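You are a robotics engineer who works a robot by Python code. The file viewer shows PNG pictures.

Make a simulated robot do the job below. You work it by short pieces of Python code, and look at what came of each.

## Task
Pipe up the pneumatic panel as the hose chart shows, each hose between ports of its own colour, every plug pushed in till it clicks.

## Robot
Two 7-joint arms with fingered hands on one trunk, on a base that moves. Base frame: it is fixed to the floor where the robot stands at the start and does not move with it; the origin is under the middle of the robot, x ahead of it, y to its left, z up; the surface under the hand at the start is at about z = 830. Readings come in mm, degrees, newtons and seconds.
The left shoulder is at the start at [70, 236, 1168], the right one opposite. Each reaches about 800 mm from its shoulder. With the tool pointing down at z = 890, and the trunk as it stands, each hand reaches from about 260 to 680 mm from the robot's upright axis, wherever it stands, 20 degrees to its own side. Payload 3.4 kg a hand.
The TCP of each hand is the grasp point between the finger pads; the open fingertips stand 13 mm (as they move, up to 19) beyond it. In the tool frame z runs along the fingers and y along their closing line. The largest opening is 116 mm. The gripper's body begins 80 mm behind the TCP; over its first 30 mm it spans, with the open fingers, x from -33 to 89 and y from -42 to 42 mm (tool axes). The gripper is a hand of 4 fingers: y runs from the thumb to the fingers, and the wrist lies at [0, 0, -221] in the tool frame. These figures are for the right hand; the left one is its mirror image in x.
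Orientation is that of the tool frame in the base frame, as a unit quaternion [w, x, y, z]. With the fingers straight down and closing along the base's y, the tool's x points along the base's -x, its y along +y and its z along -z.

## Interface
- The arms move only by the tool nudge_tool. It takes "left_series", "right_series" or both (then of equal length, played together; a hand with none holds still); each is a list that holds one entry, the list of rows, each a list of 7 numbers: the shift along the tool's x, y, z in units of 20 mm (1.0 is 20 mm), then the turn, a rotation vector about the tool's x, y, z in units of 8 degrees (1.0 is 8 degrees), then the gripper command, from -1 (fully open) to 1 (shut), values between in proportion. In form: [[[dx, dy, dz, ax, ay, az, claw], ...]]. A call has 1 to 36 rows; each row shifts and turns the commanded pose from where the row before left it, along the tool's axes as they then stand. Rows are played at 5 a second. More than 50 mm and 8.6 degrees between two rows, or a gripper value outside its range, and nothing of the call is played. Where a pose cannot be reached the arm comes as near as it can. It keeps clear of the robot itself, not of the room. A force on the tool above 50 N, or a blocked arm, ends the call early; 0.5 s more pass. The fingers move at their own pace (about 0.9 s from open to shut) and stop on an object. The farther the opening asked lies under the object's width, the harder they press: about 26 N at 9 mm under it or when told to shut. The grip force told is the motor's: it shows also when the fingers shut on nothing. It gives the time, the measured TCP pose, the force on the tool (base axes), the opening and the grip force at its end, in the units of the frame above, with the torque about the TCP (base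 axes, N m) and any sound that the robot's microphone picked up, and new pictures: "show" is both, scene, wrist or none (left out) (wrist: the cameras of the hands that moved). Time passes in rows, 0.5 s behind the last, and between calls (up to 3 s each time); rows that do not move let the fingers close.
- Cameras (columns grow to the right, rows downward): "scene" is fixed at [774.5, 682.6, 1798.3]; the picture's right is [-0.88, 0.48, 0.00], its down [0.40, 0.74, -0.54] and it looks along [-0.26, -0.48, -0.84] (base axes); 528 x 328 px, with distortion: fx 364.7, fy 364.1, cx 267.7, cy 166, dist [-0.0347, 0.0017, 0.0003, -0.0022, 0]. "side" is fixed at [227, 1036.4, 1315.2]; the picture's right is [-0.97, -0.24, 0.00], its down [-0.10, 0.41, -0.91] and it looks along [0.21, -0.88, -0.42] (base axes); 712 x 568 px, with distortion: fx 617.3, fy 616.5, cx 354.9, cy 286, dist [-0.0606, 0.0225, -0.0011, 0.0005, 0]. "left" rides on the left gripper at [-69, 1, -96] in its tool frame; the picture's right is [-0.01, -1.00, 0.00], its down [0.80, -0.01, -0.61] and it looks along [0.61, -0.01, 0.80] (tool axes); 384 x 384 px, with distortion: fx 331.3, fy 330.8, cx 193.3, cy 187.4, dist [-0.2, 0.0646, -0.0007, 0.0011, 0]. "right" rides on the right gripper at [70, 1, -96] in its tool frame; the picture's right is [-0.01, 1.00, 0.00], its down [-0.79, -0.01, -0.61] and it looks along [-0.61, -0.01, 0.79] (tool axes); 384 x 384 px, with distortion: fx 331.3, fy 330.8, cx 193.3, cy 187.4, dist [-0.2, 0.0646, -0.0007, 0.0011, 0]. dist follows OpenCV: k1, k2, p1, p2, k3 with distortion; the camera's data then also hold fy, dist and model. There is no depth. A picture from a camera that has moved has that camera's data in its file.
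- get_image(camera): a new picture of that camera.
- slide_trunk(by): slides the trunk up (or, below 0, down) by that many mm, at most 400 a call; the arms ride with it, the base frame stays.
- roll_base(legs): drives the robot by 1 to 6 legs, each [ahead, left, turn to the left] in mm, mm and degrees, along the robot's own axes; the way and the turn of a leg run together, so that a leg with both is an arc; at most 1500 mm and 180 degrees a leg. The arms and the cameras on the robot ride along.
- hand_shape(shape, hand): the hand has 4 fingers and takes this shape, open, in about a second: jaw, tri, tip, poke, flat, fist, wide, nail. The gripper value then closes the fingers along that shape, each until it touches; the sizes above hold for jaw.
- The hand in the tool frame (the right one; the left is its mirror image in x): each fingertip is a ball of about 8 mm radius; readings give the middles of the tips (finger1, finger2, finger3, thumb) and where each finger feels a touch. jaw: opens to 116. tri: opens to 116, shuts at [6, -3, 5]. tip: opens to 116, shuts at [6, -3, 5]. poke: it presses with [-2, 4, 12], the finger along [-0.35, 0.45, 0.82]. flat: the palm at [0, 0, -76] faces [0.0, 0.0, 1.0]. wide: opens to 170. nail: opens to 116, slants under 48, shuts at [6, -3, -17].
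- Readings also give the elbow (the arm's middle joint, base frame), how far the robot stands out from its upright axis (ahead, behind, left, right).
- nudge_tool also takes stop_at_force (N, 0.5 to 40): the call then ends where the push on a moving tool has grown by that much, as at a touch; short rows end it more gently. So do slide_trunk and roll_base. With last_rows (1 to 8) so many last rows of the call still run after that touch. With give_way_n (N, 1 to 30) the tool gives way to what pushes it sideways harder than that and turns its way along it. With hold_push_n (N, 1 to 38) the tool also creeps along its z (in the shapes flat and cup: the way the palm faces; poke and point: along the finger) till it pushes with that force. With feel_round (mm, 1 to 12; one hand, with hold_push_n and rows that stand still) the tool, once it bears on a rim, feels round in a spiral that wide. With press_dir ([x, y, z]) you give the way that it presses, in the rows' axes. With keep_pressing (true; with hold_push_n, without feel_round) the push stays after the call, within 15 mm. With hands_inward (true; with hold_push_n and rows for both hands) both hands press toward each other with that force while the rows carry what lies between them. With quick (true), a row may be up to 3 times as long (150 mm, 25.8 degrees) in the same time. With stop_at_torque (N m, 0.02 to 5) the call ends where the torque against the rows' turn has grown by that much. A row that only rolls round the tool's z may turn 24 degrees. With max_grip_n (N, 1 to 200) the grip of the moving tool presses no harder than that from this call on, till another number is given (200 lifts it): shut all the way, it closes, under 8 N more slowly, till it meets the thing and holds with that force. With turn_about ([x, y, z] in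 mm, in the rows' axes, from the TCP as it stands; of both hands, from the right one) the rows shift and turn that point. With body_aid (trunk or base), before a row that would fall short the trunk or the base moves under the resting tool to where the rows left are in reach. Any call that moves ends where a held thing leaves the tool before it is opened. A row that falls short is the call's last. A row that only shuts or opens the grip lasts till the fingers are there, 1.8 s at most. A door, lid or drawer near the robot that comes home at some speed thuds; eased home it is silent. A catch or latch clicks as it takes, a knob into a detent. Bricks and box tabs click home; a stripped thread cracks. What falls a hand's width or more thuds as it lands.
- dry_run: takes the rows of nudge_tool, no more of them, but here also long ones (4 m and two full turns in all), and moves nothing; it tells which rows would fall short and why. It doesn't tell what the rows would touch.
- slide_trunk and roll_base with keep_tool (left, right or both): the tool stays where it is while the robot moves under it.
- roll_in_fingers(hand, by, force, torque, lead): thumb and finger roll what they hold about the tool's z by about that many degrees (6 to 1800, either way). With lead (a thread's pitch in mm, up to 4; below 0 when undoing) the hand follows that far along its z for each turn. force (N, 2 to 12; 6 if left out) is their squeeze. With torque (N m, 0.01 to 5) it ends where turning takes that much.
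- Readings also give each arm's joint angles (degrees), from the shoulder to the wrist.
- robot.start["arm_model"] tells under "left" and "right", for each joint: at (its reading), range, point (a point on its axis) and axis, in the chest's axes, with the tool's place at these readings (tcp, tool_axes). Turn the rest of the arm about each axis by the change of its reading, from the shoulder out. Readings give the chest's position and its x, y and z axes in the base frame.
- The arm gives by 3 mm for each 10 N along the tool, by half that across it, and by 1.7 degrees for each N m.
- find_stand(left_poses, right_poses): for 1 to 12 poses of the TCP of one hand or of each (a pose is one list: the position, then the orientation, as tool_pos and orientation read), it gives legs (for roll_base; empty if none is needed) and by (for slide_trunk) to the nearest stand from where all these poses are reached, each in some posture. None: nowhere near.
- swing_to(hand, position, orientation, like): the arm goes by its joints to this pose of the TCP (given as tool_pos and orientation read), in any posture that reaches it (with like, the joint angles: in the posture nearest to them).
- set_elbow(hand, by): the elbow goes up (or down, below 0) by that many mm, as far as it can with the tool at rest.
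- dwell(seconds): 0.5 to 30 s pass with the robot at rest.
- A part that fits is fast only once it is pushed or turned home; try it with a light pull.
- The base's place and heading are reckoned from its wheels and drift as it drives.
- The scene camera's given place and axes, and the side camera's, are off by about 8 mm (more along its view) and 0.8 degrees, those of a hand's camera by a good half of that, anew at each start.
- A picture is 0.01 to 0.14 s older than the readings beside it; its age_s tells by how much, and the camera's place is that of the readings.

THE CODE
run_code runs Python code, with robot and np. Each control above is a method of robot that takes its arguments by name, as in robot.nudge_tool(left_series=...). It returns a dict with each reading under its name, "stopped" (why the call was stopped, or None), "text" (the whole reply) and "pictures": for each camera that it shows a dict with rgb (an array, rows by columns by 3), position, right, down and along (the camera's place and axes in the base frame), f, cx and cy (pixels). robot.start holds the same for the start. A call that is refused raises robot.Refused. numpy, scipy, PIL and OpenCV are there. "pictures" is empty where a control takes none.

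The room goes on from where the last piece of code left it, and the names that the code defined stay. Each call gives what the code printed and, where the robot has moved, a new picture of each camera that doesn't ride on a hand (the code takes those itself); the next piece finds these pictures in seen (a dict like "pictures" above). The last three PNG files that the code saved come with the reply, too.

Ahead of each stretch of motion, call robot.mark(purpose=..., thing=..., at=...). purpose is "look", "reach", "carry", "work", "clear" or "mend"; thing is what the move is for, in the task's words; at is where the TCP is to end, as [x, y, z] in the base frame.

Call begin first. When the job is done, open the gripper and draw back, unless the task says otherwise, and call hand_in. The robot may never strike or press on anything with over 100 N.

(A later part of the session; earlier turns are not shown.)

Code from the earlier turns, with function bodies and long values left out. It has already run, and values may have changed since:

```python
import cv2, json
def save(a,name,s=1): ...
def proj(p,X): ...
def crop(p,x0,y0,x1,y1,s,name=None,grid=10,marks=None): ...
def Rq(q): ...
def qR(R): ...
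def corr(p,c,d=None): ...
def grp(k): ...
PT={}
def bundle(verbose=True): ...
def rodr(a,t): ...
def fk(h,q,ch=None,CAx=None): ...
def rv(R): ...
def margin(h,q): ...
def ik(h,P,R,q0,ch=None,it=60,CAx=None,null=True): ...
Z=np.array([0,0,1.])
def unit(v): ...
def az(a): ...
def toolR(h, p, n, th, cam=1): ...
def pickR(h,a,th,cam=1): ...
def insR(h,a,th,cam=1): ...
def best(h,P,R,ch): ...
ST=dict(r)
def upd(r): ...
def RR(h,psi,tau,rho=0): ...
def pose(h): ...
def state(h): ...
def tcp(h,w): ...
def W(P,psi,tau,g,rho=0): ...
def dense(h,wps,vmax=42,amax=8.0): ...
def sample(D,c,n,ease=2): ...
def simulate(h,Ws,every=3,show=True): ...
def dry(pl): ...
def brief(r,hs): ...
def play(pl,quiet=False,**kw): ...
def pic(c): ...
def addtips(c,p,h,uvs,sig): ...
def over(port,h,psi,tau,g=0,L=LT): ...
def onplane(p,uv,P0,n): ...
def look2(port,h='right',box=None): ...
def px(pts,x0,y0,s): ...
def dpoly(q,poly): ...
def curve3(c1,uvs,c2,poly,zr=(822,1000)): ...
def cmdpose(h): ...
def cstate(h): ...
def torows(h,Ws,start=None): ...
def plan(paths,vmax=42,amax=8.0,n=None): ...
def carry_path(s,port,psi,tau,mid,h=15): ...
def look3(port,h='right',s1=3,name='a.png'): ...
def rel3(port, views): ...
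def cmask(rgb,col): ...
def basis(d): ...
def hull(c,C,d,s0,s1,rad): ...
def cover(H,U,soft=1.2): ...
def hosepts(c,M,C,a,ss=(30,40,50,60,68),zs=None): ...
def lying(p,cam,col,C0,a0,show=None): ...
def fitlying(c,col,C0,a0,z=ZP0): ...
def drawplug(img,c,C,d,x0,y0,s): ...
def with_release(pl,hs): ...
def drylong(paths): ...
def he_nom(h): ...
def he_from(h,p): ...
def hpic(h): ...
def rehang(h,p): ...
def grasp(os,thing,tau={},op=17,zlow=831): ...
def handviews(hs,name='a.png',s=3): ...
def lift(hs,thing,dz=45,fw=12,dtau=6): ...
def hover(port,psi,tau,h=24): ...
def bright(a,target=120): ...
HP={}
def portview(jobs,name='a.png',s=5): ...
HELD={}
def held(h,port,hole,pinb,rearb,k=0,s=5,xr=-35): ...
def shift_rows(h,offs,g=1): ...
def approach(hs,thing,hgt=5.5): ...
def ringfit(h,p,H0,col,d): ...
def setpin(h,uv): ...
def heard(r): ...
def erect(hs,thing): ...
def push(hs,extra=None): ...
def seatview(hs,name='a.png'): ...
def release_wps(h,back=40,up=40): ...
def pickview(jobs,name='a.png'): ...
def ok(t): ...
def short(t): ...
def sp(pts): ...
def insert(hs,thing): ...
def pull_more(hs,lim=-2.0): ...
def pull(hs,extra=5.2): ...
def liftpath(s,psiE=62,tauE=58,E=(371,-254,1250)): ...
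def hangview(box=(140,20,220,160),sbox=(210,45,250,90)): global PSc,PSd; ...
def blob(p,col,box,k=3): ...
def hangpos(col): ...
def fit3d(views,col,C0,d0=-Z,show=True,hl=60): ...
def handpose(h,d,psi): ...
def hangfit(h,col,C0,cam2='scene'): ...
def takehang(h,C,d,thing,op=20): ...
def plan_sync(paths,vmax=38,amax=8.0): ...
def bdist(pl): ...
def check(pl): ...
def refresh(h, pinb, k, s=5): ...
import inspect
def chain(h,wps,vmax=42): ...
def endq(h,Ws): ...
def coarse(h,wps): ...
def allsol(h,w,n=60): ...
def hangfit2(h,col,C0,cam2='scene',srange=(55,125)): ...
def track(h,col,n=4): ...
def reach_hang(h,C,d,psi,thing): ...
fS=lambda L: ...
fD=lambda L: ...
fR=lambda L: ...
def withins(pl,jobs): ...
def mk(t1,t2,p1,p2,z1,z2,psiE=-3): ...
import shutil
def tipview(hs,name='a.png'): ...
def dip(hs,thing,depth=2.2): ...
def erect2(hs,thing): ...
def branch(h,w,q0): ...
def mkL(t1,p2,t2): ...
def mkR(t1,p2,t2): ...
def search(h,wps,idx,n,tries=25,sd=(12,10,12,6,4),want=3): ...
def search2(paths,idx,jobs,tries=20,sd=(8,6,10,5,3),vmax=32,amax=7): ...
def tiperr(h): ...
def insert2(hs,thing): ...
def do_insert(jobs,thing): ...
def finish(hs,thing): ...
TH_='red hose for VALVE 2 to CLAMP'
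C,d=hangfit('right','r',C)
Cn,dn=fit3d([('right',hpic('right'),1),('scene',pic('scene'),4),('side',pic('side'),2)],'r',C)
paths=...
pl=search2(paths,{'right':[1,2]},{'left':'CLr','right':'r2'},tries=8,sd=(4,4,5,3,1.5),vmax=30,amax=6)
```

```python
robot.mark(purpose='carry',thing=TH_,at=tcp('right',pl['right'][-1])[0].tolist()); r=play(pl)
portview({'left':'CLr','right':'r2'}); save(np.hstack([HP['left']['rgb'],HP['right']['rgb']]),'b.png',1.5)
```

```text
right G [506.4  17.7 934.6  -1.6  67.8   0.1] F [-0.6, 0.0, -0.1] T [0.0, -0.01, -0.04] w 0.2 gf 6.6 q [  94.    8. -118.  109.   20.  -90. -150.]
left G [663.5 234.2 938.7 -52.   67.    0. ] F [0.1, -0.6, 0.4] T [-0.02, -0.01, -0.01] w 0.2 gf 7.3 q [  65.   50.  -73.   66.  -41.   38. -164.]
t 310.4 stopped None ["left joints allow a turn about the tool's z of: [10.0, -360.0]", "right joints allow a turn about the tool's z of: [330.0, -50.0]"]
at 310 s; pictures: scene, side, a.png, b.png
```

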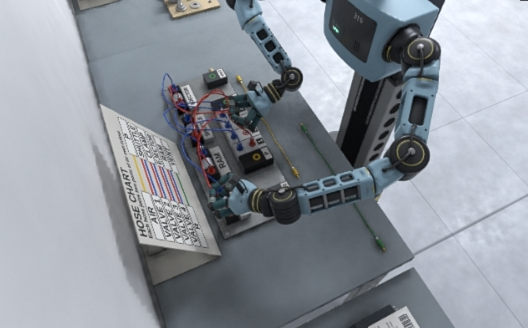

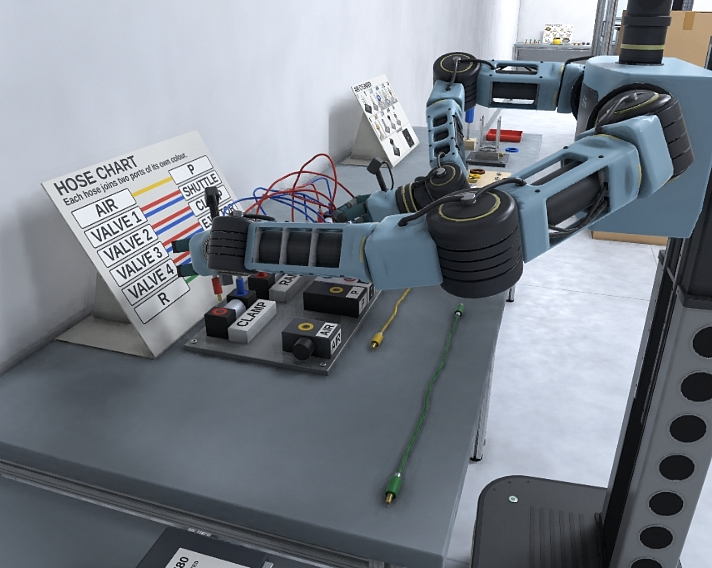

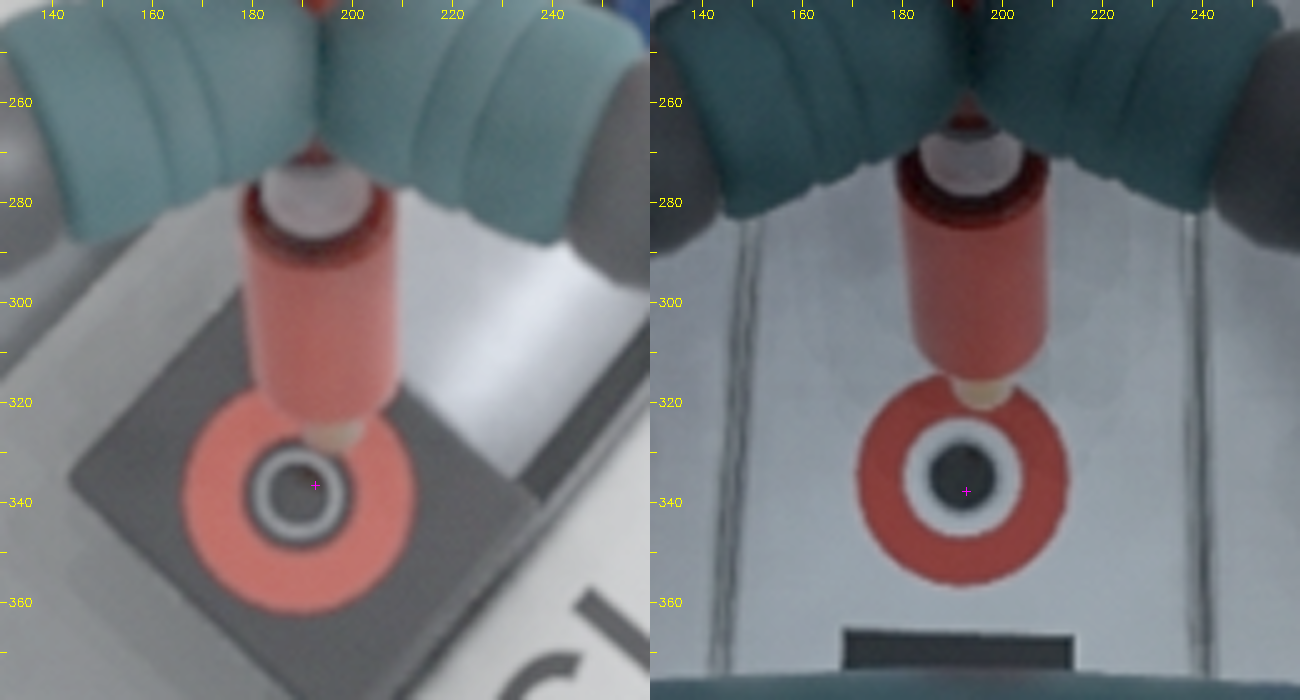

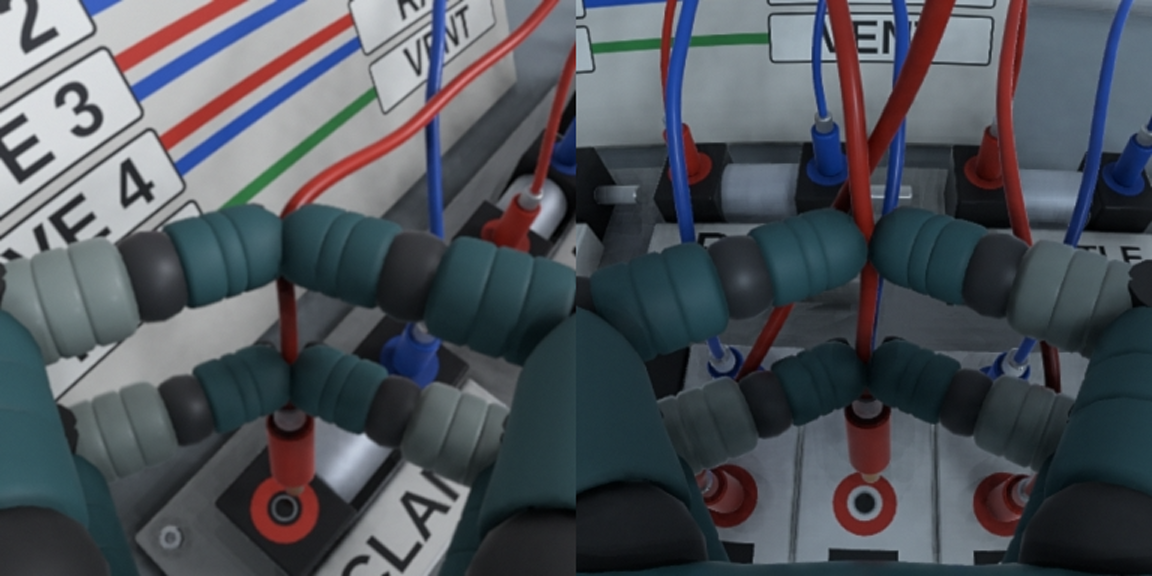

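```python
def insert2(hs,thing):
    approach(hs,thing,hgt=5); shutil.copy('a.png','b.png')
    if not(all(HELD[h]['res']<0.13 and np.linalg.norm(tiperr(h)[:2])<3.5 for h in hs) and not ST['stopped']): print('NOT ALIGNED'); return False
    dip(hs,thing,1.8); shutil.copy('a.png','b.png')
    if any(np.linalg.norm(tiperr(h)[:2])>2.5 for h in hs): print('OFF CENTRE'); return False
    if erect2(hs,thing):
        r=push(hs); n=sum(l.count('snap') for l in heard(r)); seatview(hs); return n==len(hs)
    seatview(hs); print('NOT DONE'); return False
done=do_insert({'left':('CLr',(299,494),(333,455),(318,269)),'right':('r2',(962,477),(982,410),(971,231))},TH_)
```

```text
left pin drift px [0. 0.] 1.0
left hole-map [0.7 1.8 0. ] tip-hole [ 0.5 -5.7 21.2] tip [ 69.5  -1.9 -17.4] rear [ 35.   -0.2 -18. ] tilt 22
right pin drift px [0. 0.] 1.0
right hole-map [1.5 0.4 0. ] tip-hole [ 7.2 -2.3 20.5] tip [-69.5   1.7 -14.7] rear [-35.    0.8 -15.7] tilt 20
left G [663.8 240.  921.9 -51.9  67.   -0.1] F [0.4, 0.3, -0.5] T [0.02, 0.03, -0.03] w 0.2 gf 6.8 q [  63.   48.  -71.   63.  -40.   39. -167.]
right G [496.3  20.1 918.3  -2.1  67.7   0. ] F [0.0, -0.9, 0.1] T [0.02, 0.05, 0.01] w 0.2 gf 7.3 q [  92.    6. -120.  108.   19.  -92. -148.]
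t 311.9 stopped None ["left joints allow a turn about the tool's z of: [10.0, -360.0]", "right joints allow a turn about the tool's z of: [340.0, -50.0]"]
left tip-hole [1.  0.  4.4] res 0.04
right tip-hole [-1.1  0.2  4.3] res 0.04
left tip-hole [ 2.1 -0.3  1.5] F [1.1, -2.1, 3.9]
right tip-hole [ 1.  -0.5  0.1] F [0.6, 0.9, 5.9]
erect {'left': [1.1, -1.3, 7.5], 'right': [-1.0, -0.1, 5.6]} None []
push {'left': [3.3, -1.4, 21.6], 'right': [2.1, -1.2, 19.1]} None ['heard: snap, snap']
left J over port [-5.  -1.1 30.8]
right J over port [-0.7  0.4 29.1]
snapped all: True
pull {'left': [0.3, 0.0, -3.2], 'right': [0.2, -1.9, -2.8]} []
left J over port [-2.2  1.3 34.5]
right J over port [-0.3  0.6 32.7]
at 317 s; pictures: scene, side, b.png, a.png
```

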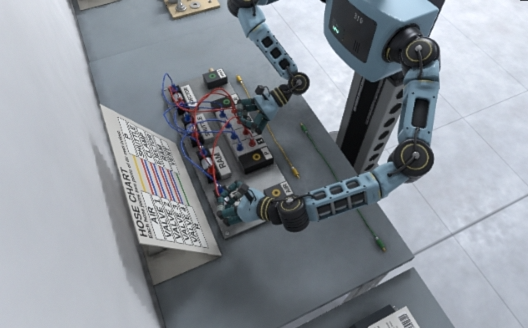

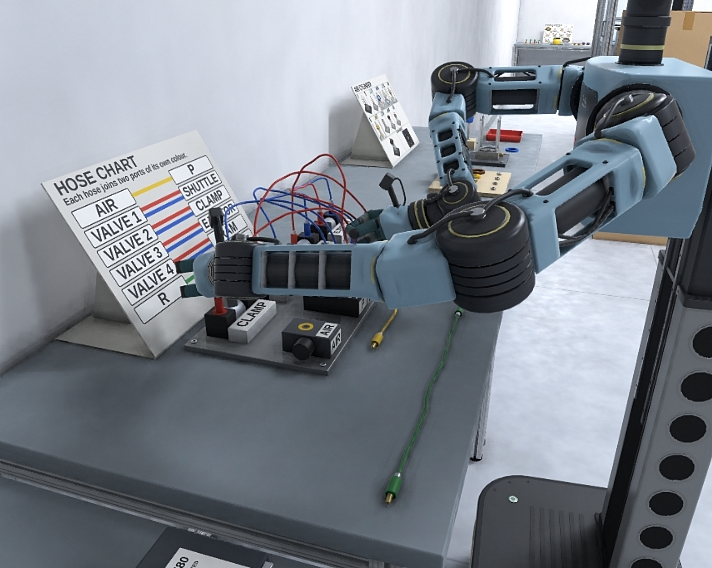

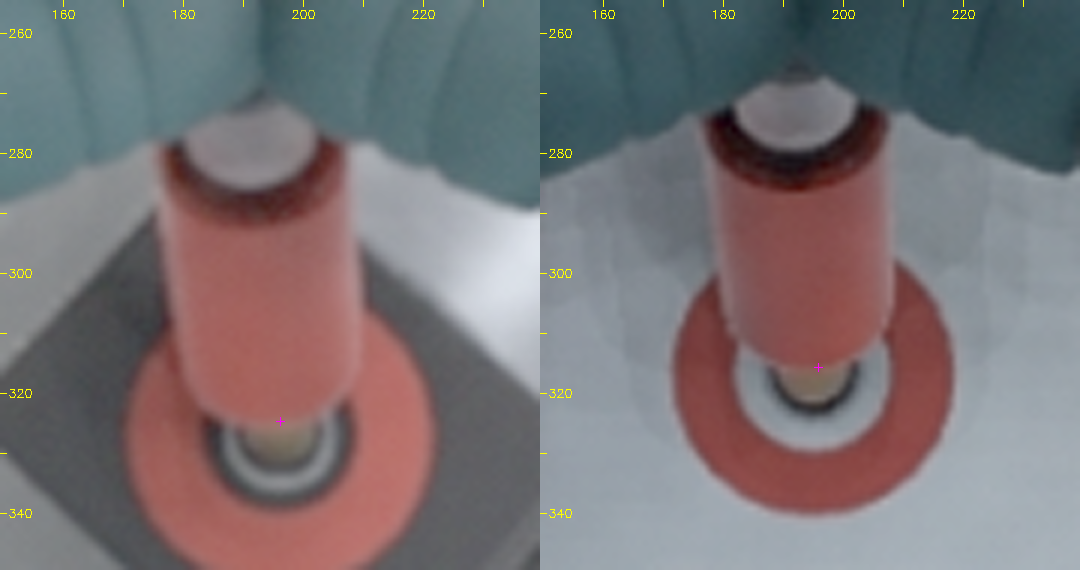

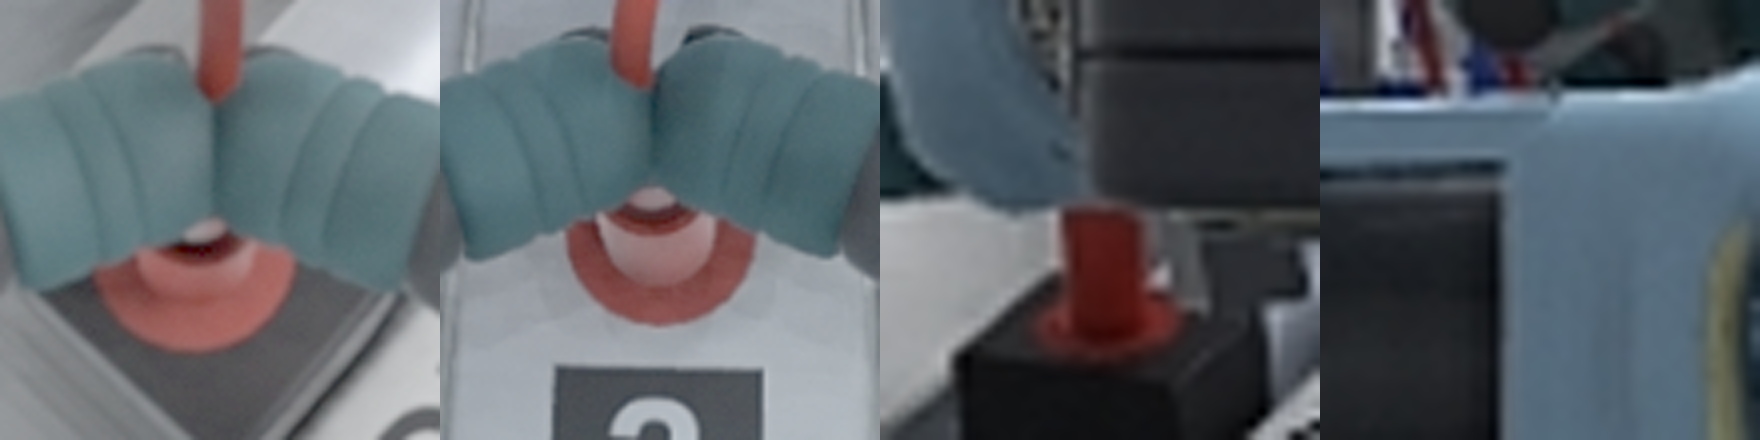

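```python
s=cstate('right')
for psi in (5,0,-8):
    print('P',psi,short(coarse('right',[W([440,20,945],0,68,0),W([460,100,945],psi,68,0),hover('P',psi,68,19),W(PT['P']+35*Z,psi,68,0)])))
print('G_L',branch('left',W([314,493,831],-94,0,0),[70,70,-85,80,-93,78,-150]))
print('G_R',branch('right',W([290,97,831],86,0,0),[90,30,-115,120,-100,70,-90]))
print('wait',branch('left',W([359,251,980],-70,82,0),[30,60,-30,120,-70,60,-150]))
print('hand',branch('left',W([410,110,936],-70,88,0),[30,60,-30,120,-70,60,-150]))
TH_='yellow hose for AIR to P'
A=PT['Y_R']-28*az(-94)
wR=release_wps('right',42,35)+[W([415,-15,968],38,71,22),W([395,-65,962],68,70,20),W([382,-160,925],82,32,17),W([A[0],A[1]+5,885],85,5,14),W([A[0],A[1],872],86,0,13)]
wL=release_wps('left',40,35)+[W([520,290,985],-58,74,26),W([410,270,985],-66,80,26),W([365,248,980],-70,82,26)]
res=search('right',wR,[2,3],20,tries=8,want=8,sd=(5,5,5,2,1.5)); check(plan({'left':wL},n=20))
```

```text
P 5 ['every row is in reach']
P 0 ['every row is in reach']
P -8 ['every row is in reach']
G_L [  37.  103.  -69.  114.  -93.   58. -170.] m 2 e 0 elbow [  58.  510. 1199.] wrist [ 313.  474. 1035.]
G_R [  76.   -5. -102.   95. -105.   80.  -73.] m 18 e 0 elbow [ 331. -181. 1093.] wrist [ 291.  116. 1035.]
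wait [ -20.   25.   32.  123.  -67.   85. -156.] m 16 e 0 elbow [ 11. 367. 929.] wrist [ 291.  438. 1027.]
hand [ -13.   19.    3.  119.  -80.   64. -162.] m 10 e 0 elbow [ 42. 330. 907.] wrist [340. 301. 962.]
right ok 8 of 8 [3, 3, 3, 5, 3, 3, 4, 2]
20 ['every row is in reach'] {'left': 9}
at 317 s; pictures: scene, side
```

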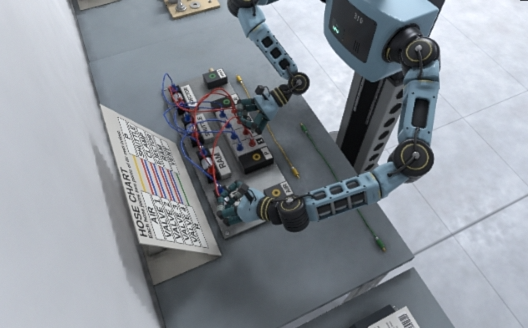

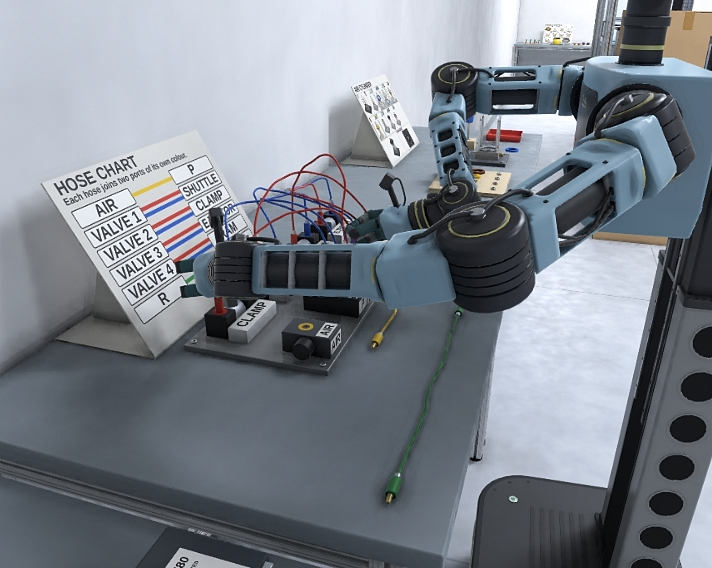

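```python
pl=plan({'left':wL,'right':wR},n=20); pr_=with_release(pl,['left','right'])
if check(pl) and ok(dry(pr_)):
    robot.mark(purpose='reach',thing=TH_,at=tcp('right',pl['right'][-1])[0].tolist())
    r=play(pr_)
    OS=pickview({'right':('y',PT['Y_R'],-94)})
    save(np.hstack([hpic('left')['rgb'],HP['right']['rgb']]),'c.png',2); crop(pic('scene'),150,60,290,230,6,'b.png',grid=10)
```

```text
20 ['every row is in reach'] {'left': 9, 'right': 3}
left G [364.4 248.9 977.6 -69.9  81.9   0.1] F [-0.1, 0.2, 0.3] T [0.02, 0.0, -0.02] w 25.7 gf 0.1 q [ -31.   43.   28.  122.  -52.   68. -166.]
right G [ 379.1 -219.5  870.8   85.7   -0.2   -0.2] F [0.0, 0.1, -0.6] T [-0.01, 0.0, 0.02] w 13.3 gf 0.0 q [ 101.   56. -120.  124.  -97.   70. -109.]
t 323.4 stopped None ["left joints allow a turn about the tool's z of: [20.0, -360.0]", "right joints allow a turn about the tool's z of: [280.0, -60.0]"]
right C [ 377.5 -244.5  828.9] -93.8 A [ 379.3 -216.6  828.5] 85.9
at 323 s; pictures: scene, side, a.png, c.png, b.png
```

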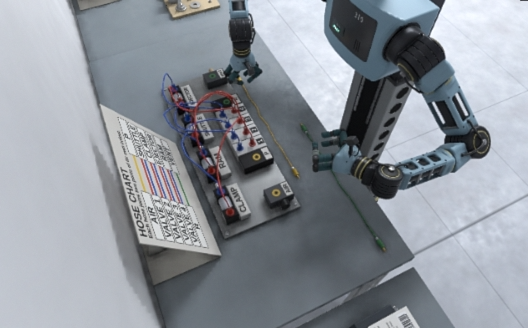

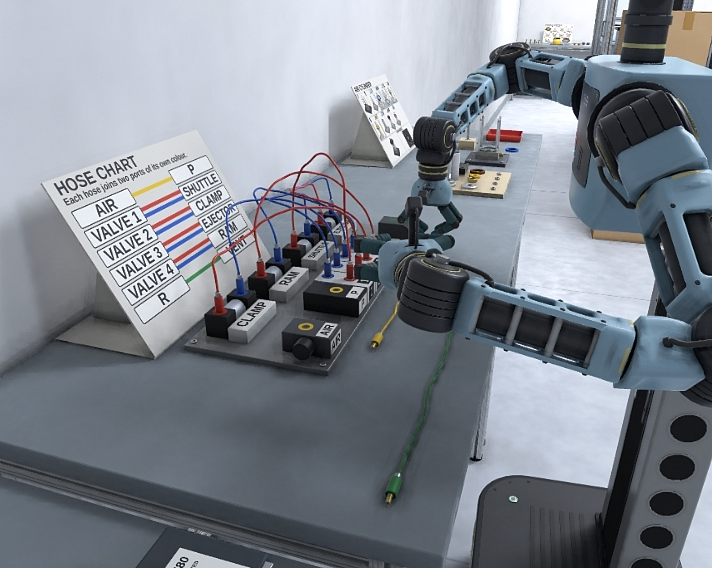

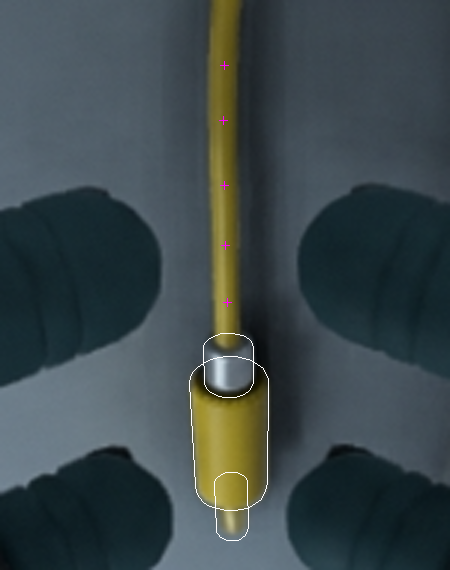

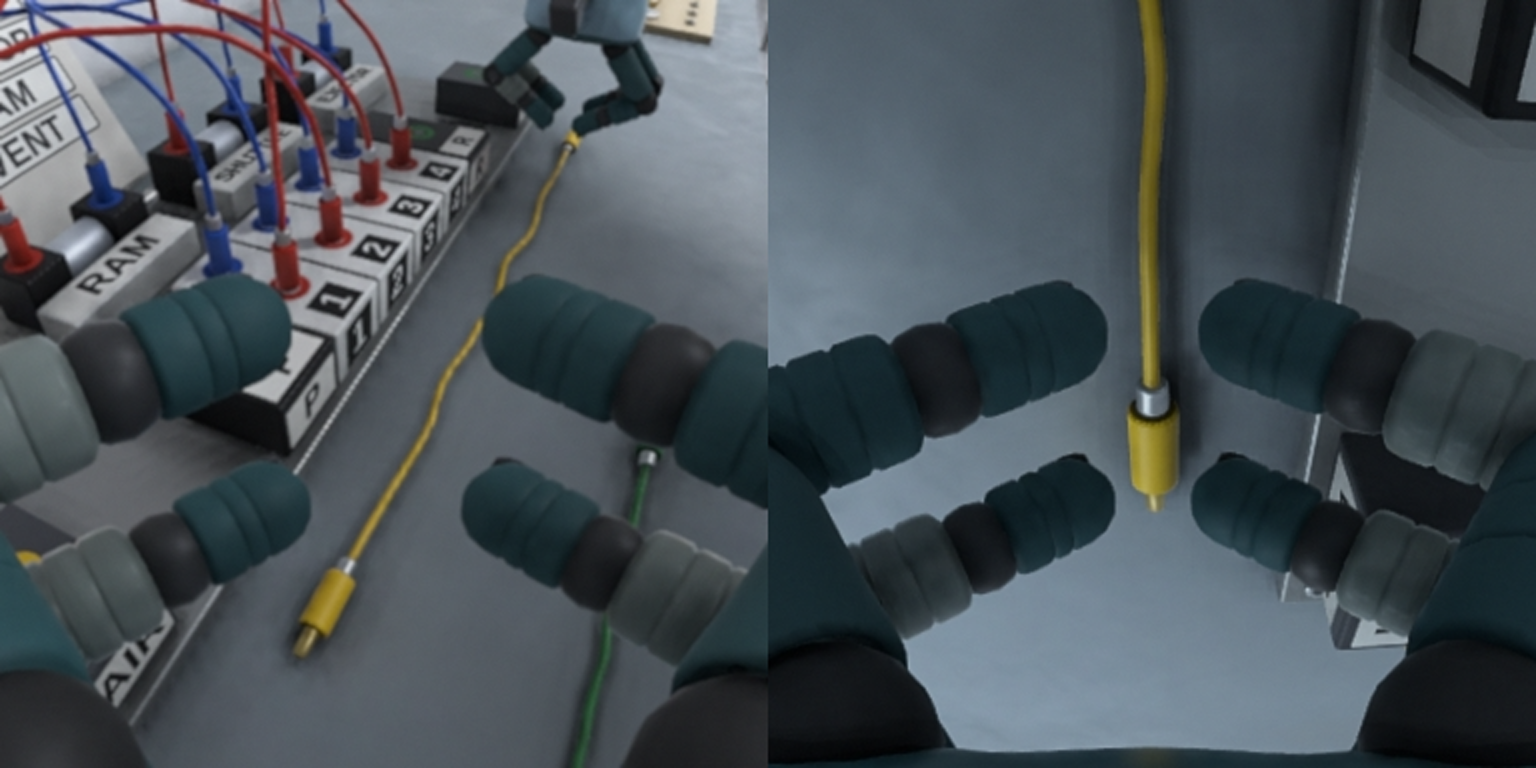

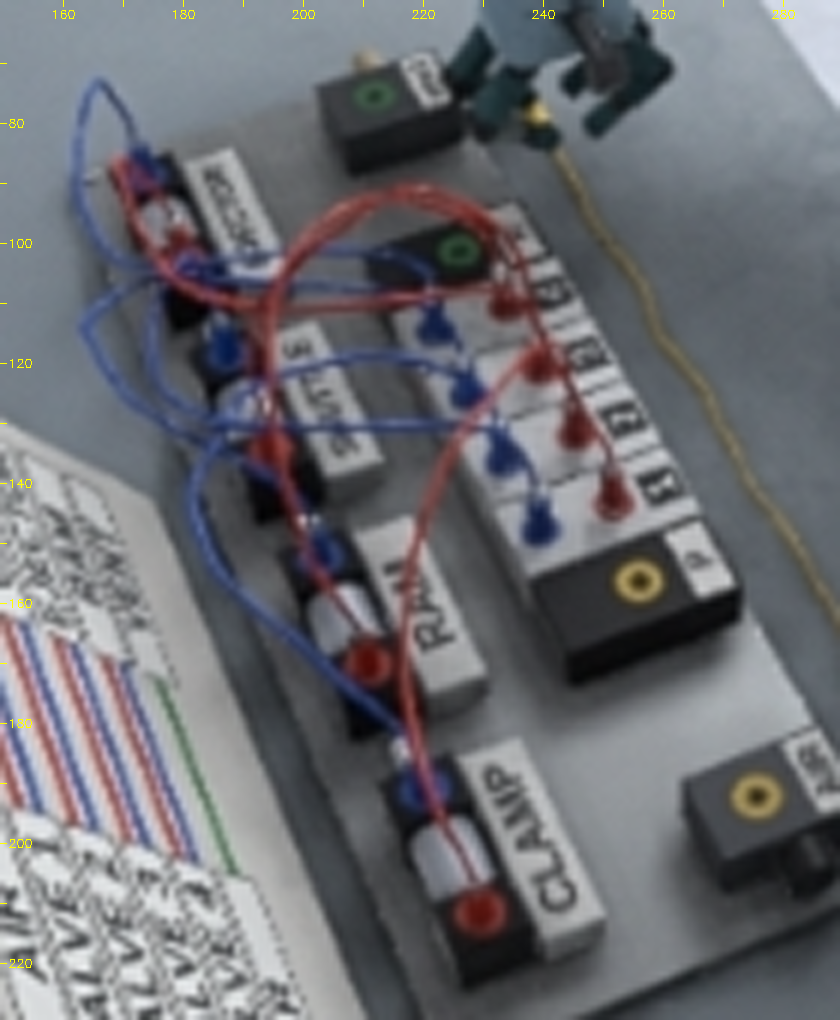

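```python
r=grasp(OS,TH_,op=13)
handviews(['right'])
s=cstate('right')
pl=plan({'right':[W(s[:3]+[0,4,25],s[3],s[4],0),W([378,-150,1040],85,24,0),W([388,-25,1200],84,46,0),W([398,50,1255],83,58,0)]},vmax=28); print(check(pl)); simulate('right',pl['right'])
```

```text
[[18.9, 7.6, -15.2], [-18.8, 8.2, -16.3], [-19.0, -6.9, -16.2], [18.9, -5.5, -14.6]]
right G [ 379.4 -216.7  829.6   86.4    0.2    0.2] F [-0.3, 1.0, 1.3] T [0.03, -0.04, 0.03] w 0.0 gf 7.1 q [  95.   54. -121.  120. -101.   65. -108.]
t 326.2 stopped None ["right joints allow a turn about the tool's z of: [280.0, -60.0]"]
21 ['every row is in reach'] {'right': 17}
True
0 [ 380. -214.  844.   86.    0.    0.    0.] [  92.   55. -115.  120. -101.   69. -109.] 0.0 [ 246. -445. 1159.]
3 [ 380. -196.  922.   86.    5.    0.    0.] [  94.   59. -102.  125.  -91.   77. -110.] 0.0 [ 231. -457. 1171.]
6 [ 378. -170.  996.   85.   17.    0.    0.] [  97.   64.  -92.  127.  -78.   76. -113.] 0.0 [ 213. -469. 1184.]
9 [ 378. -136. 1066.   85.   27.    0.    0.] [ 101.   63.  -84.  125.  -67.   74. -112.] 0.0 [ 214. -467. 1197.]
12 [ 382.  -90. 1131.   85.   36.    0.    0.] [ 104.   57.  -78.  120.  -60.   72. -107.] 0.0 [ 235. -449. 1215.]
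15 [ 387.  -36. 1190.   84.   44.    0.    0.] [ 107.   48.  -74.  114.  -57.   67. -103.] 0.0 [ 260. -422. 1233.]
18 [ 395.   26. 1240.   83.   54.    0.    0.] [108.  39. -72. 108. -59.  59. -98.] 0.0 [ 283. -387. 1246.]
20 [ 398.   50. 1255.   83.   58.    0.    0.] [108.  36. -71. 105. -60.  56. -97.] 0.0 [ 291. -373. 1249.]
at 327 s; pictures: scene, side, a.png
```

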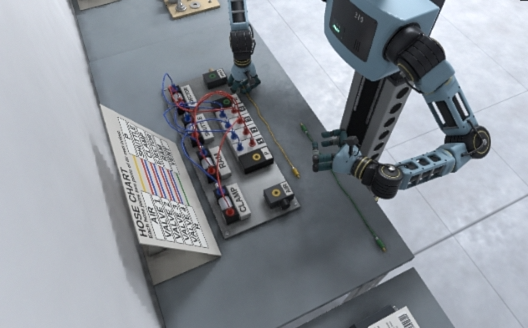

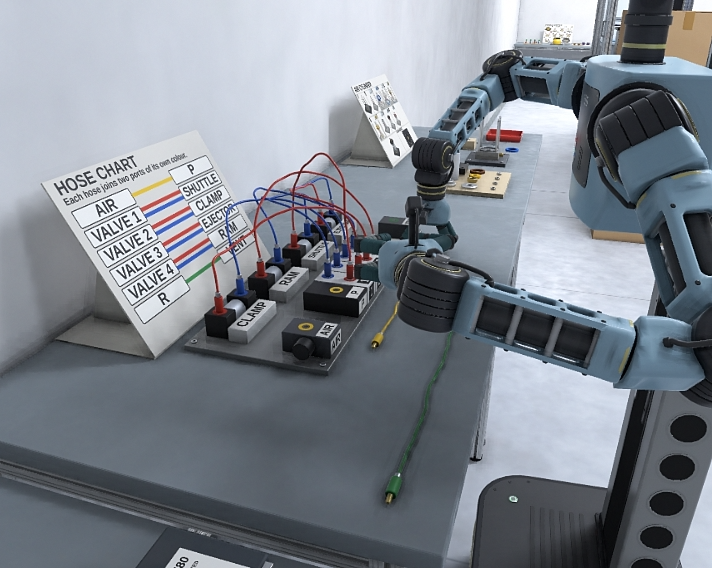

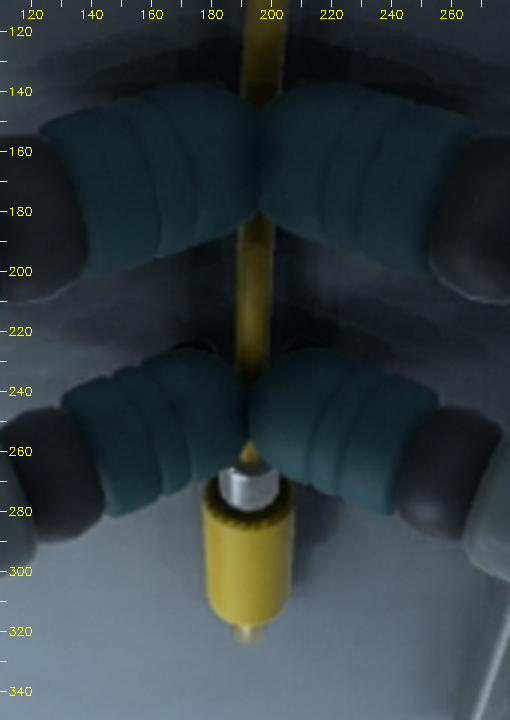

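```python
robot.mark(purpose='carry',thing=TH_,at=tcp('right',pl['right'][-1])[0].tolist())
r=play(pl)
save(np.hstack([hpic('left')['rgb'],hpic('right')['rgb']]),'b.png',1.5)
```

```text
right G [ 396.7   49.3 1255.    82.7   58.    -0.2] F [-0.2, -0.8, 0.4] T [0.01, 0.0, -0.01] w 0.0 gf 6.1 q [ 120.   38.  -84.  106.  -50.   48. -101.]
t 331.6 stopped None ["right joints allow a turn about the tool's z of: [330.0, -80.0]"]
at 332 s; pictures: scene, side, b.png
```

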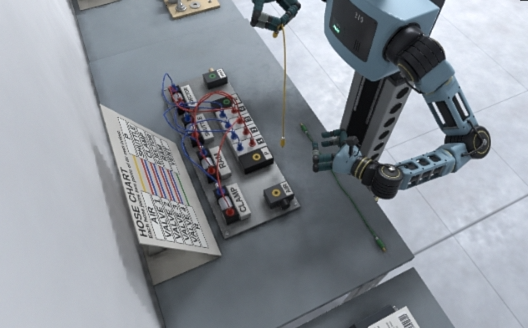

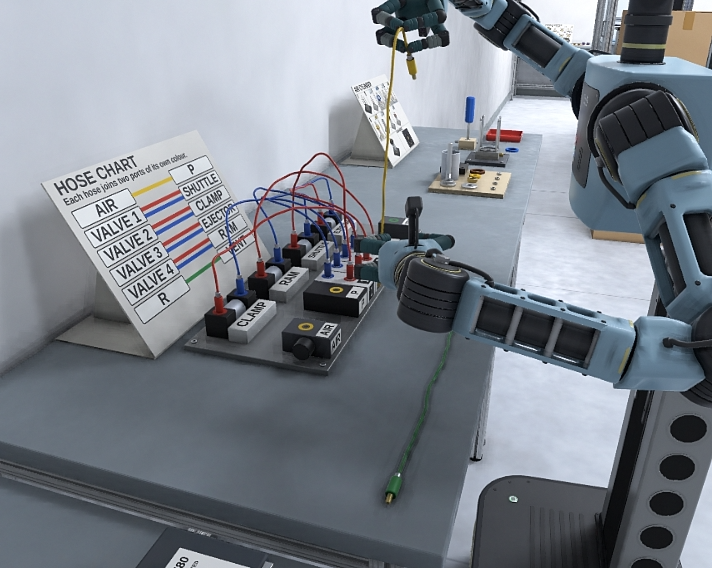

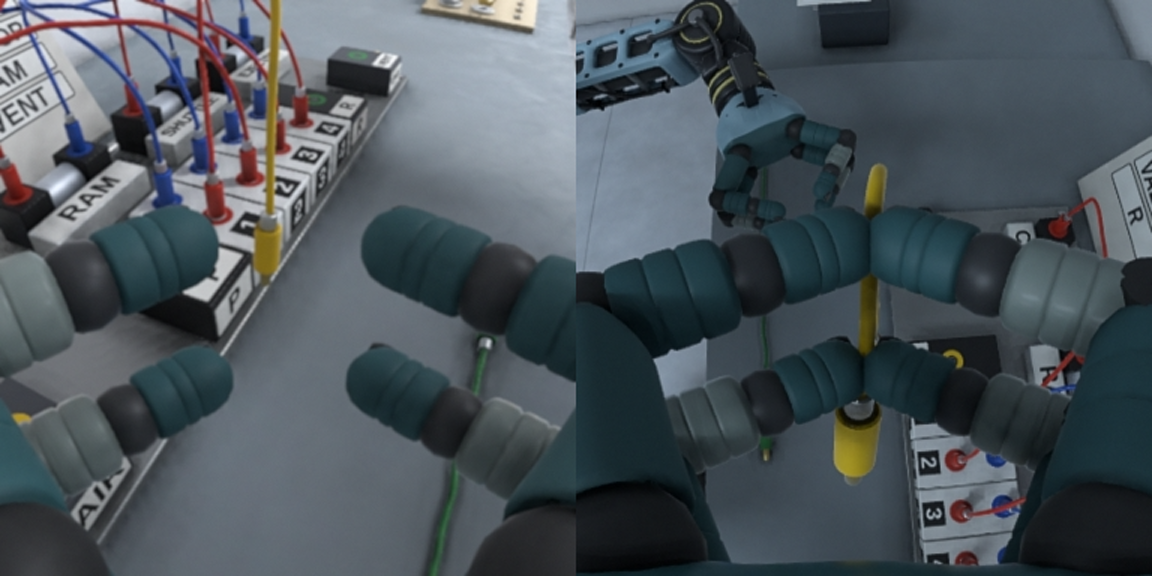

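```python
SC={'b':lambda a:a[...,2]-a[...,0]*1.3,'r':lambda a:a[...,0]-a[...,1]*1.2,'y':lambda a:(a[...,0]+a[...,1])/2-a[...,2]*1.2,'g':lambda a:a[...,1]-(a[...,0]+a[...,2])*.55}
src=inspect.getsource(hangfit).replace("{'b':a[...,2]-a[...,0]*1.3,'r':a[...,0]-a[...,1]*1.2}[col]","SC[col](a)"); exec(src)
src=inspect.getsource(hangfit2).replace("{'b':a[...,2]-a[...,0]*1.3,'r':a[...,0]-a[...,1]*1.2}[col]","SC[col](a)"); exec(src)
p=hpic('left'); ps=pic('scene')
u,v=proj(corr(ps,'scene'),np.array([405,110,930.])).astype(int)
save(np.hstack([cv2.resize(p['rgb'],None,fx=1.5,fy=1.5),crop(ps,u-48,v-60,u+48,v+36,6,grid=0)]),'b.png')
C,d=hangfit('left','y',[405,110,908]); print(handpose('left',d,-70))
```

```text
plug [409.5 114.  903.8] dir [0.0, 0.015, -1.0] A in tool [ 44.6  -4.  130.5] B in tool [  6.9  -4.2 125.7]
[89.2  0.3]
at 335 s; pictures: b.png, a.png
```

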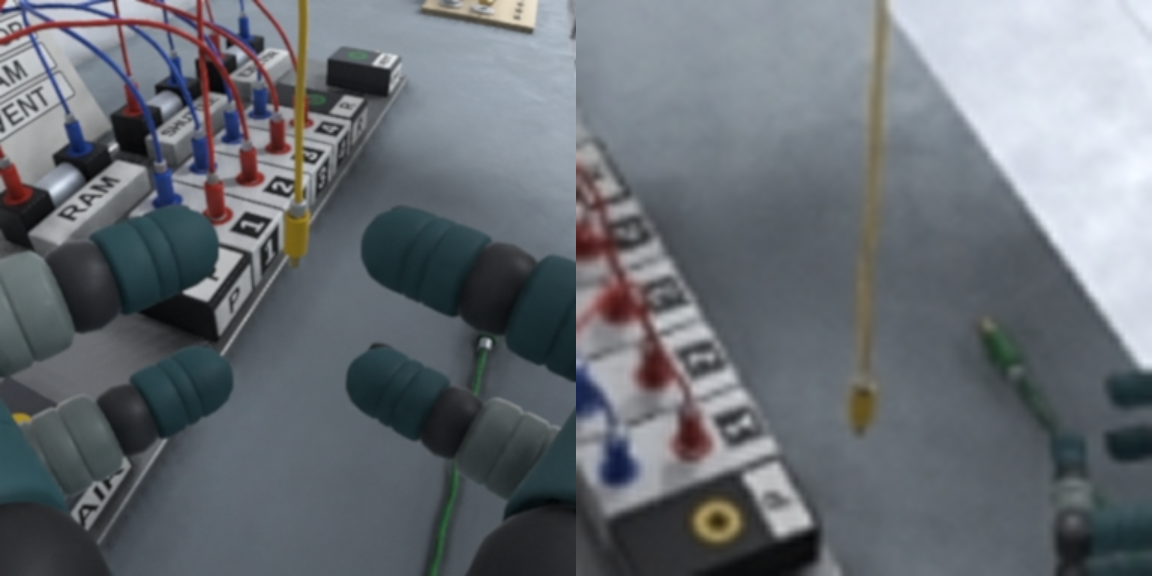

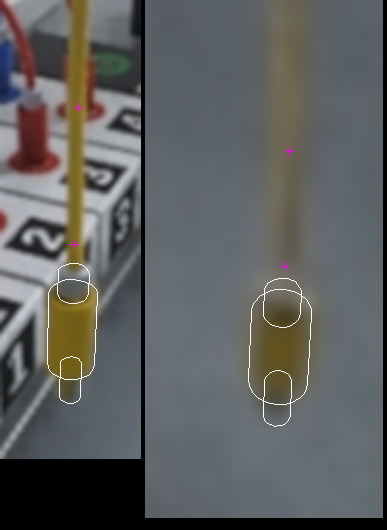

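```python
C0=C.copy()
reach_hang('left',C,d,-68,TH_)
C2,C1,pts=hangfit2('left','y',C,srange=(55,125)); C,d=hangfit('left','y',C); handviews(['left'],'b.png')
```

```text
4 ['every row is in reach'] {'left': 8}
left G [396.2 147.1 933.5 -68.   88.3   0.5] F [-0.3, 0.2, 0.2] T [0.01, -0.01, 0.02] w 25.7 gf 0.2 q [ -20.   32.    5.  120.  -65.   56. -170.]
t 335.9 stopped None ["left joints allow a turn about the tool's z of: [0.0, -360.0]"]
[[ 408.7  110.4  957. ]
 [ 408.9  110.5  963.1]
 [ 408.7  109.8  969. ]
 [ 408.7  109.8  975.2]
 [ 408.5  109.1  981.2]
 [ 408.9  109.2  987.4]
 [ 409.1  108.7  993.4]
 [ 408.9  108.   999.6]
 [ 408.8  107.3 1005.8]]
size-only fit [409.6 108.8 902. ] vertical under hose [409.3 109.4 902.7]
plug [408.5 111.6 905.4] dir [-0.004, 0.027, -1.0] A in tool [17.9 -2.1 20.8] B in tool [-20.1  -2.   20.6]
at 336 s; pictures: scene, side, a.png, b.png
```

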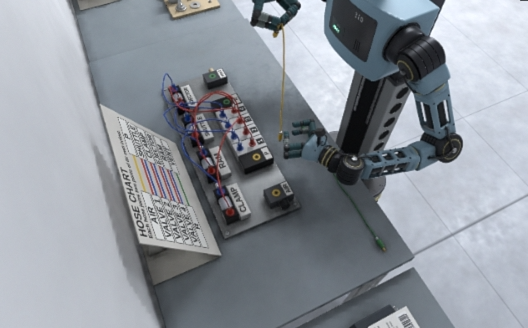

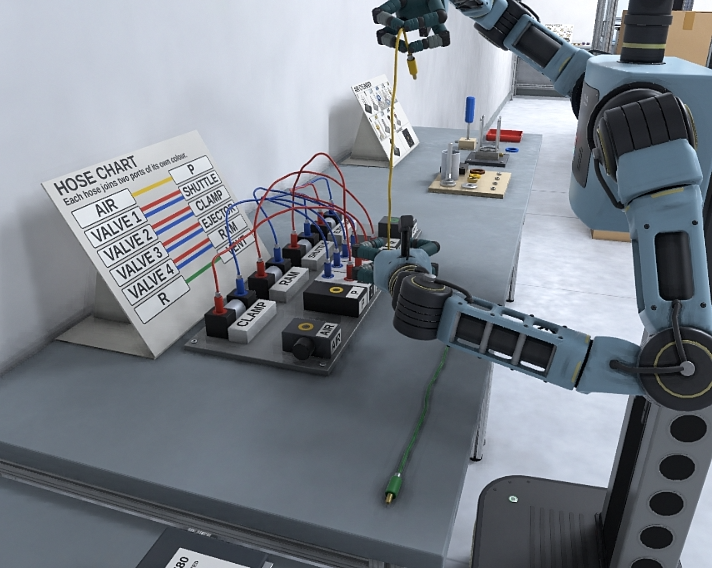

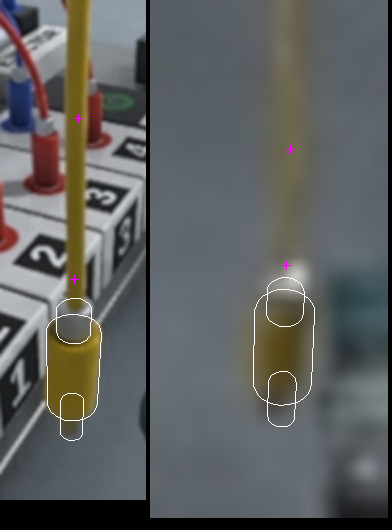

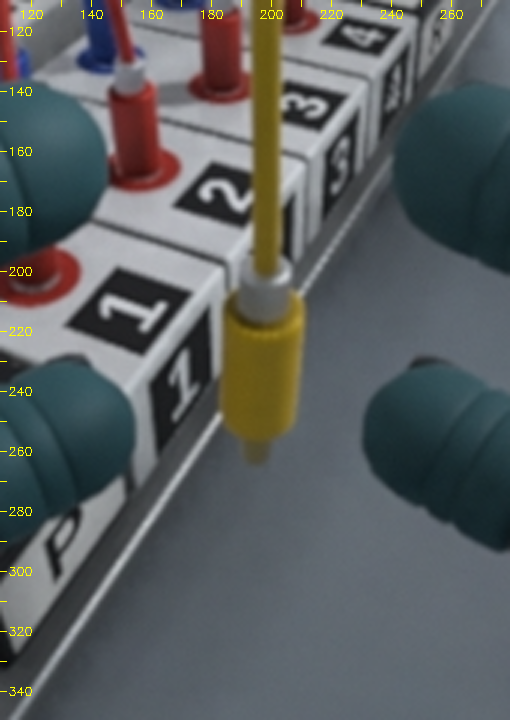

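```python
Cn,dn=hangfit('left','y',C); shutil.copy('a.png','b.png')
P,R=pose('left'); s=cstate('left')
print(short(coarse('left',[W(Cn-28*dn,s[3],s[4],20,s[5])])))
if np.linalg.norm(Cn-C)<4:
    takehang('left',Cn+[0,0,0.8],dn,TH_)
```

```text
plug [408.5 111.6 905.5] dir [-0.005, 0.026, -1.0] A in tool [17.9 -2.  20.7] B in tool [-20.1  -1.9  20.6]
['every row is in reach']
left G [408.7 111.1 935.3 -67.8  88.3   0.5] F [-0.3, 0.1, 0.6] T [0.04, -0.01, 0.02] w 0.0 gf 7.2 q [ -15.   31.   -2.  120.  -71.   52. -166.]
t 338.5 stopped None ["left joints allow a turn about the tool's z of: [10.0, -360.0]"]
[[-19.0, 8.6, -16.0], [19.3, 8.2, -15.6], [19.5, -8.0, -16.0], [-18.6, -7.3, -16.0]]
at 338 s; pictures: scene, side, b.png, a.png
```

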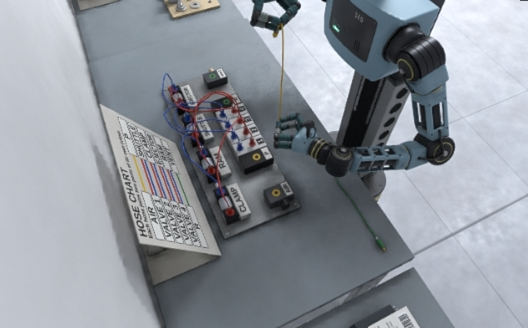

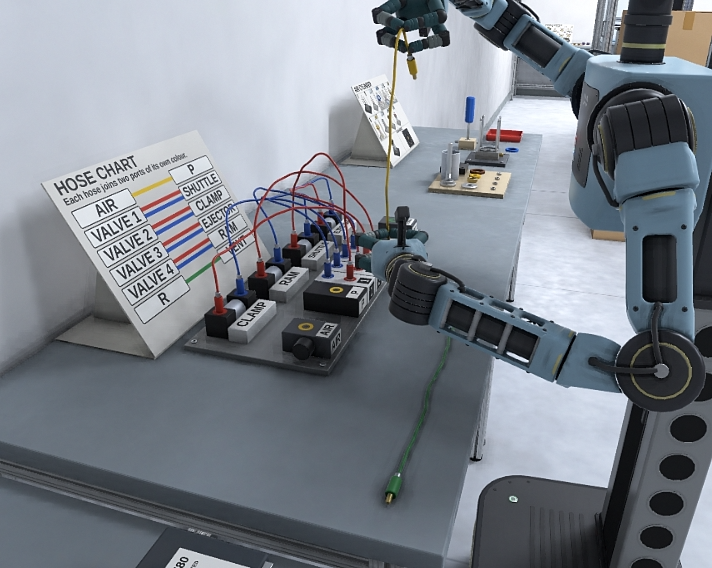

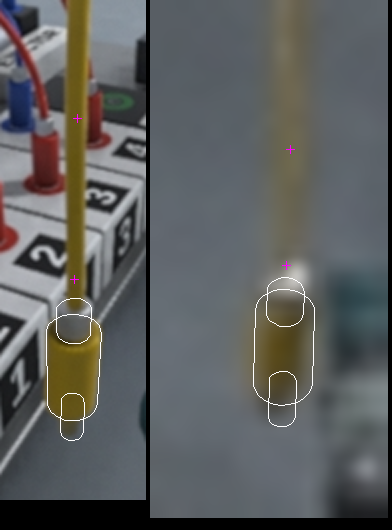

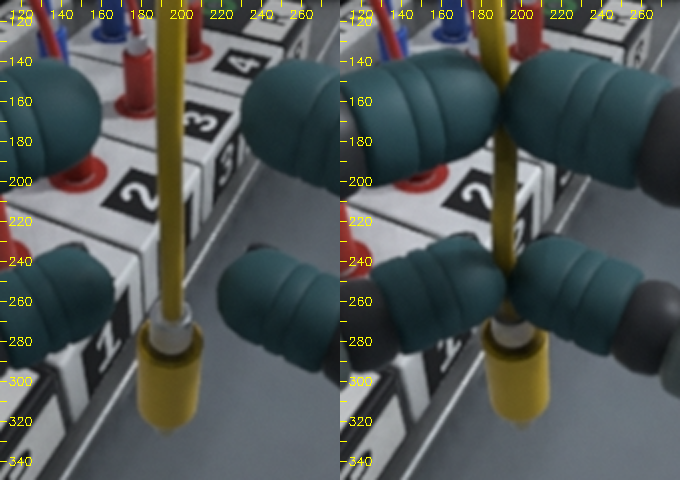

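```python
paths={'left':[W([428,150,955],-67,83,0),W([455,205,968],-66,76,0),W([480,245,968],-64,72,0),W([498,255,960],-63,69,0),W([510,246,947],-62,68,0),hover('AIR',-62,68,19)],
       'right':[W([395,55,1190],83,62,0),W([392,62,1095],80,70,0),W([398,82,1015],62,76,0),W([430,105,975],32,72,0),W([478,118,952],4,68,0),hover('P',-7,68,19)]}
pl=search2(paths,{'right':[1,2,3]},{'left':'AIR','right':'P'},tries=12,sd=(4,4,6,3,2),vmax=30,amax=6.5)
if pl: print(bdist(pl)); simulate('left',pl['left']); simulate('right',pl['right'])
```

```text
try 0 ok 21 {'right': [[392.0, 62.0, 1095.0, 80.0, 70.0], [398.0, 82.0, 1015.0, 62.0, 76.0], [430.0, 105.0, 975.0, 32.0, 72.0]]}
[298. 264. 235. 212. 195. 185. 179. 176. 173. 169. 164. 158. 152. 146. 140. 132. 125. 119. 114. 111. 110.]
0 [413. 120. 940. -68.  87.   0.   0.] [ -14.   28.    0.  120.  -74.   56. -162.] 0.0 [ 40. 366. 925.]
3 [440. 174. 963. -67.  80.   0.   0.] [  -7.   33.    7.  118.  -77.   63. -152.] 0.0 [ 69. 389. 937.]
6 [466. 224. 968. -65.  74.   0.   0.] [  -1.   39.    9.  111.  -76.   68. -150.] 0.0 [ 94. 411. 955.]
9 [485. 248. 968. -64.  71.   0.   0.] [   3.   42.    8.  106.  -76.   70. -149.] 0.0 [109. 421. 966.]
12 [495. 255. 962. -63.  69.   0.   0.] [   6.   43.    5.  103.  -77.   69. -149.] 0.0 [118. 425. 973.]
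15 [504. 252. 955. -62.  68.   0.   0.] [   8.   44.    3.  101.  -78.   68. -149.] 0.0 [124. 426. 975.]
18 [512. 243. 943. -62.  68.   0.   0.] [   9.   43.   -1.  100.  -79.   65. -149.] 0.0 [129. 423. 973.]
20 [516. 236. 934. -62.  68.   0.   0.] [  10.   42.   -2.   99.  -80.   64. -150.] 0.0 [132. 419. 971.]
0 [ 397.   51. 1240.   83.   59.   -0.    0.] [ 116.   39.  -83.  108.  -52.   47. -101.] 0.0 [ 274. -385. 1272.]
3 [ 393.   58. 1149.   82.   65.    0.    0.] [ 104.   44.  -88.  121.  -66.   30. -100.] 0.0 [ 278. -407. 1219.]
6 [ 393.   69. 1059.   75.   73.    0.    0.] [  86.   46.  -92.  129. -123.   17.  -61.] 0.0 [ 280. -412. 1149.]
9 [ 402.   87. 1004.   56.   76.    0.    0.] [  27.   26.  -55.  131. -162.   47.  -68.] 0.0 [ 200. -333.  944.]
12 [423. 102. 980.  37.  73.   0.   0.] [ -22.  -23.  -35.  126. -164.   50. -125.] 109.2 [   1. -114.  929.]
15 [449. 113. 964.  19.  70.   0.   0.] [ -51.  -23.  -39.  122. -164.   27. -148.] 280.1 [-108. -113.  995.]
18 [492. 118. 946.  -0.  68.   0.   0.] [ -66.  -23.  -44.  115. -164.    5. -171.] 457.5 [-146. -111. 1047.]
20 [519. 116. 934.  -7.  68.   0.   0.] [ -46.  -23.  -27.  105. -164.    1. -170.] 476.8 [ -90. -118.  975.]
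at 339 s; pictures: scene, side
```

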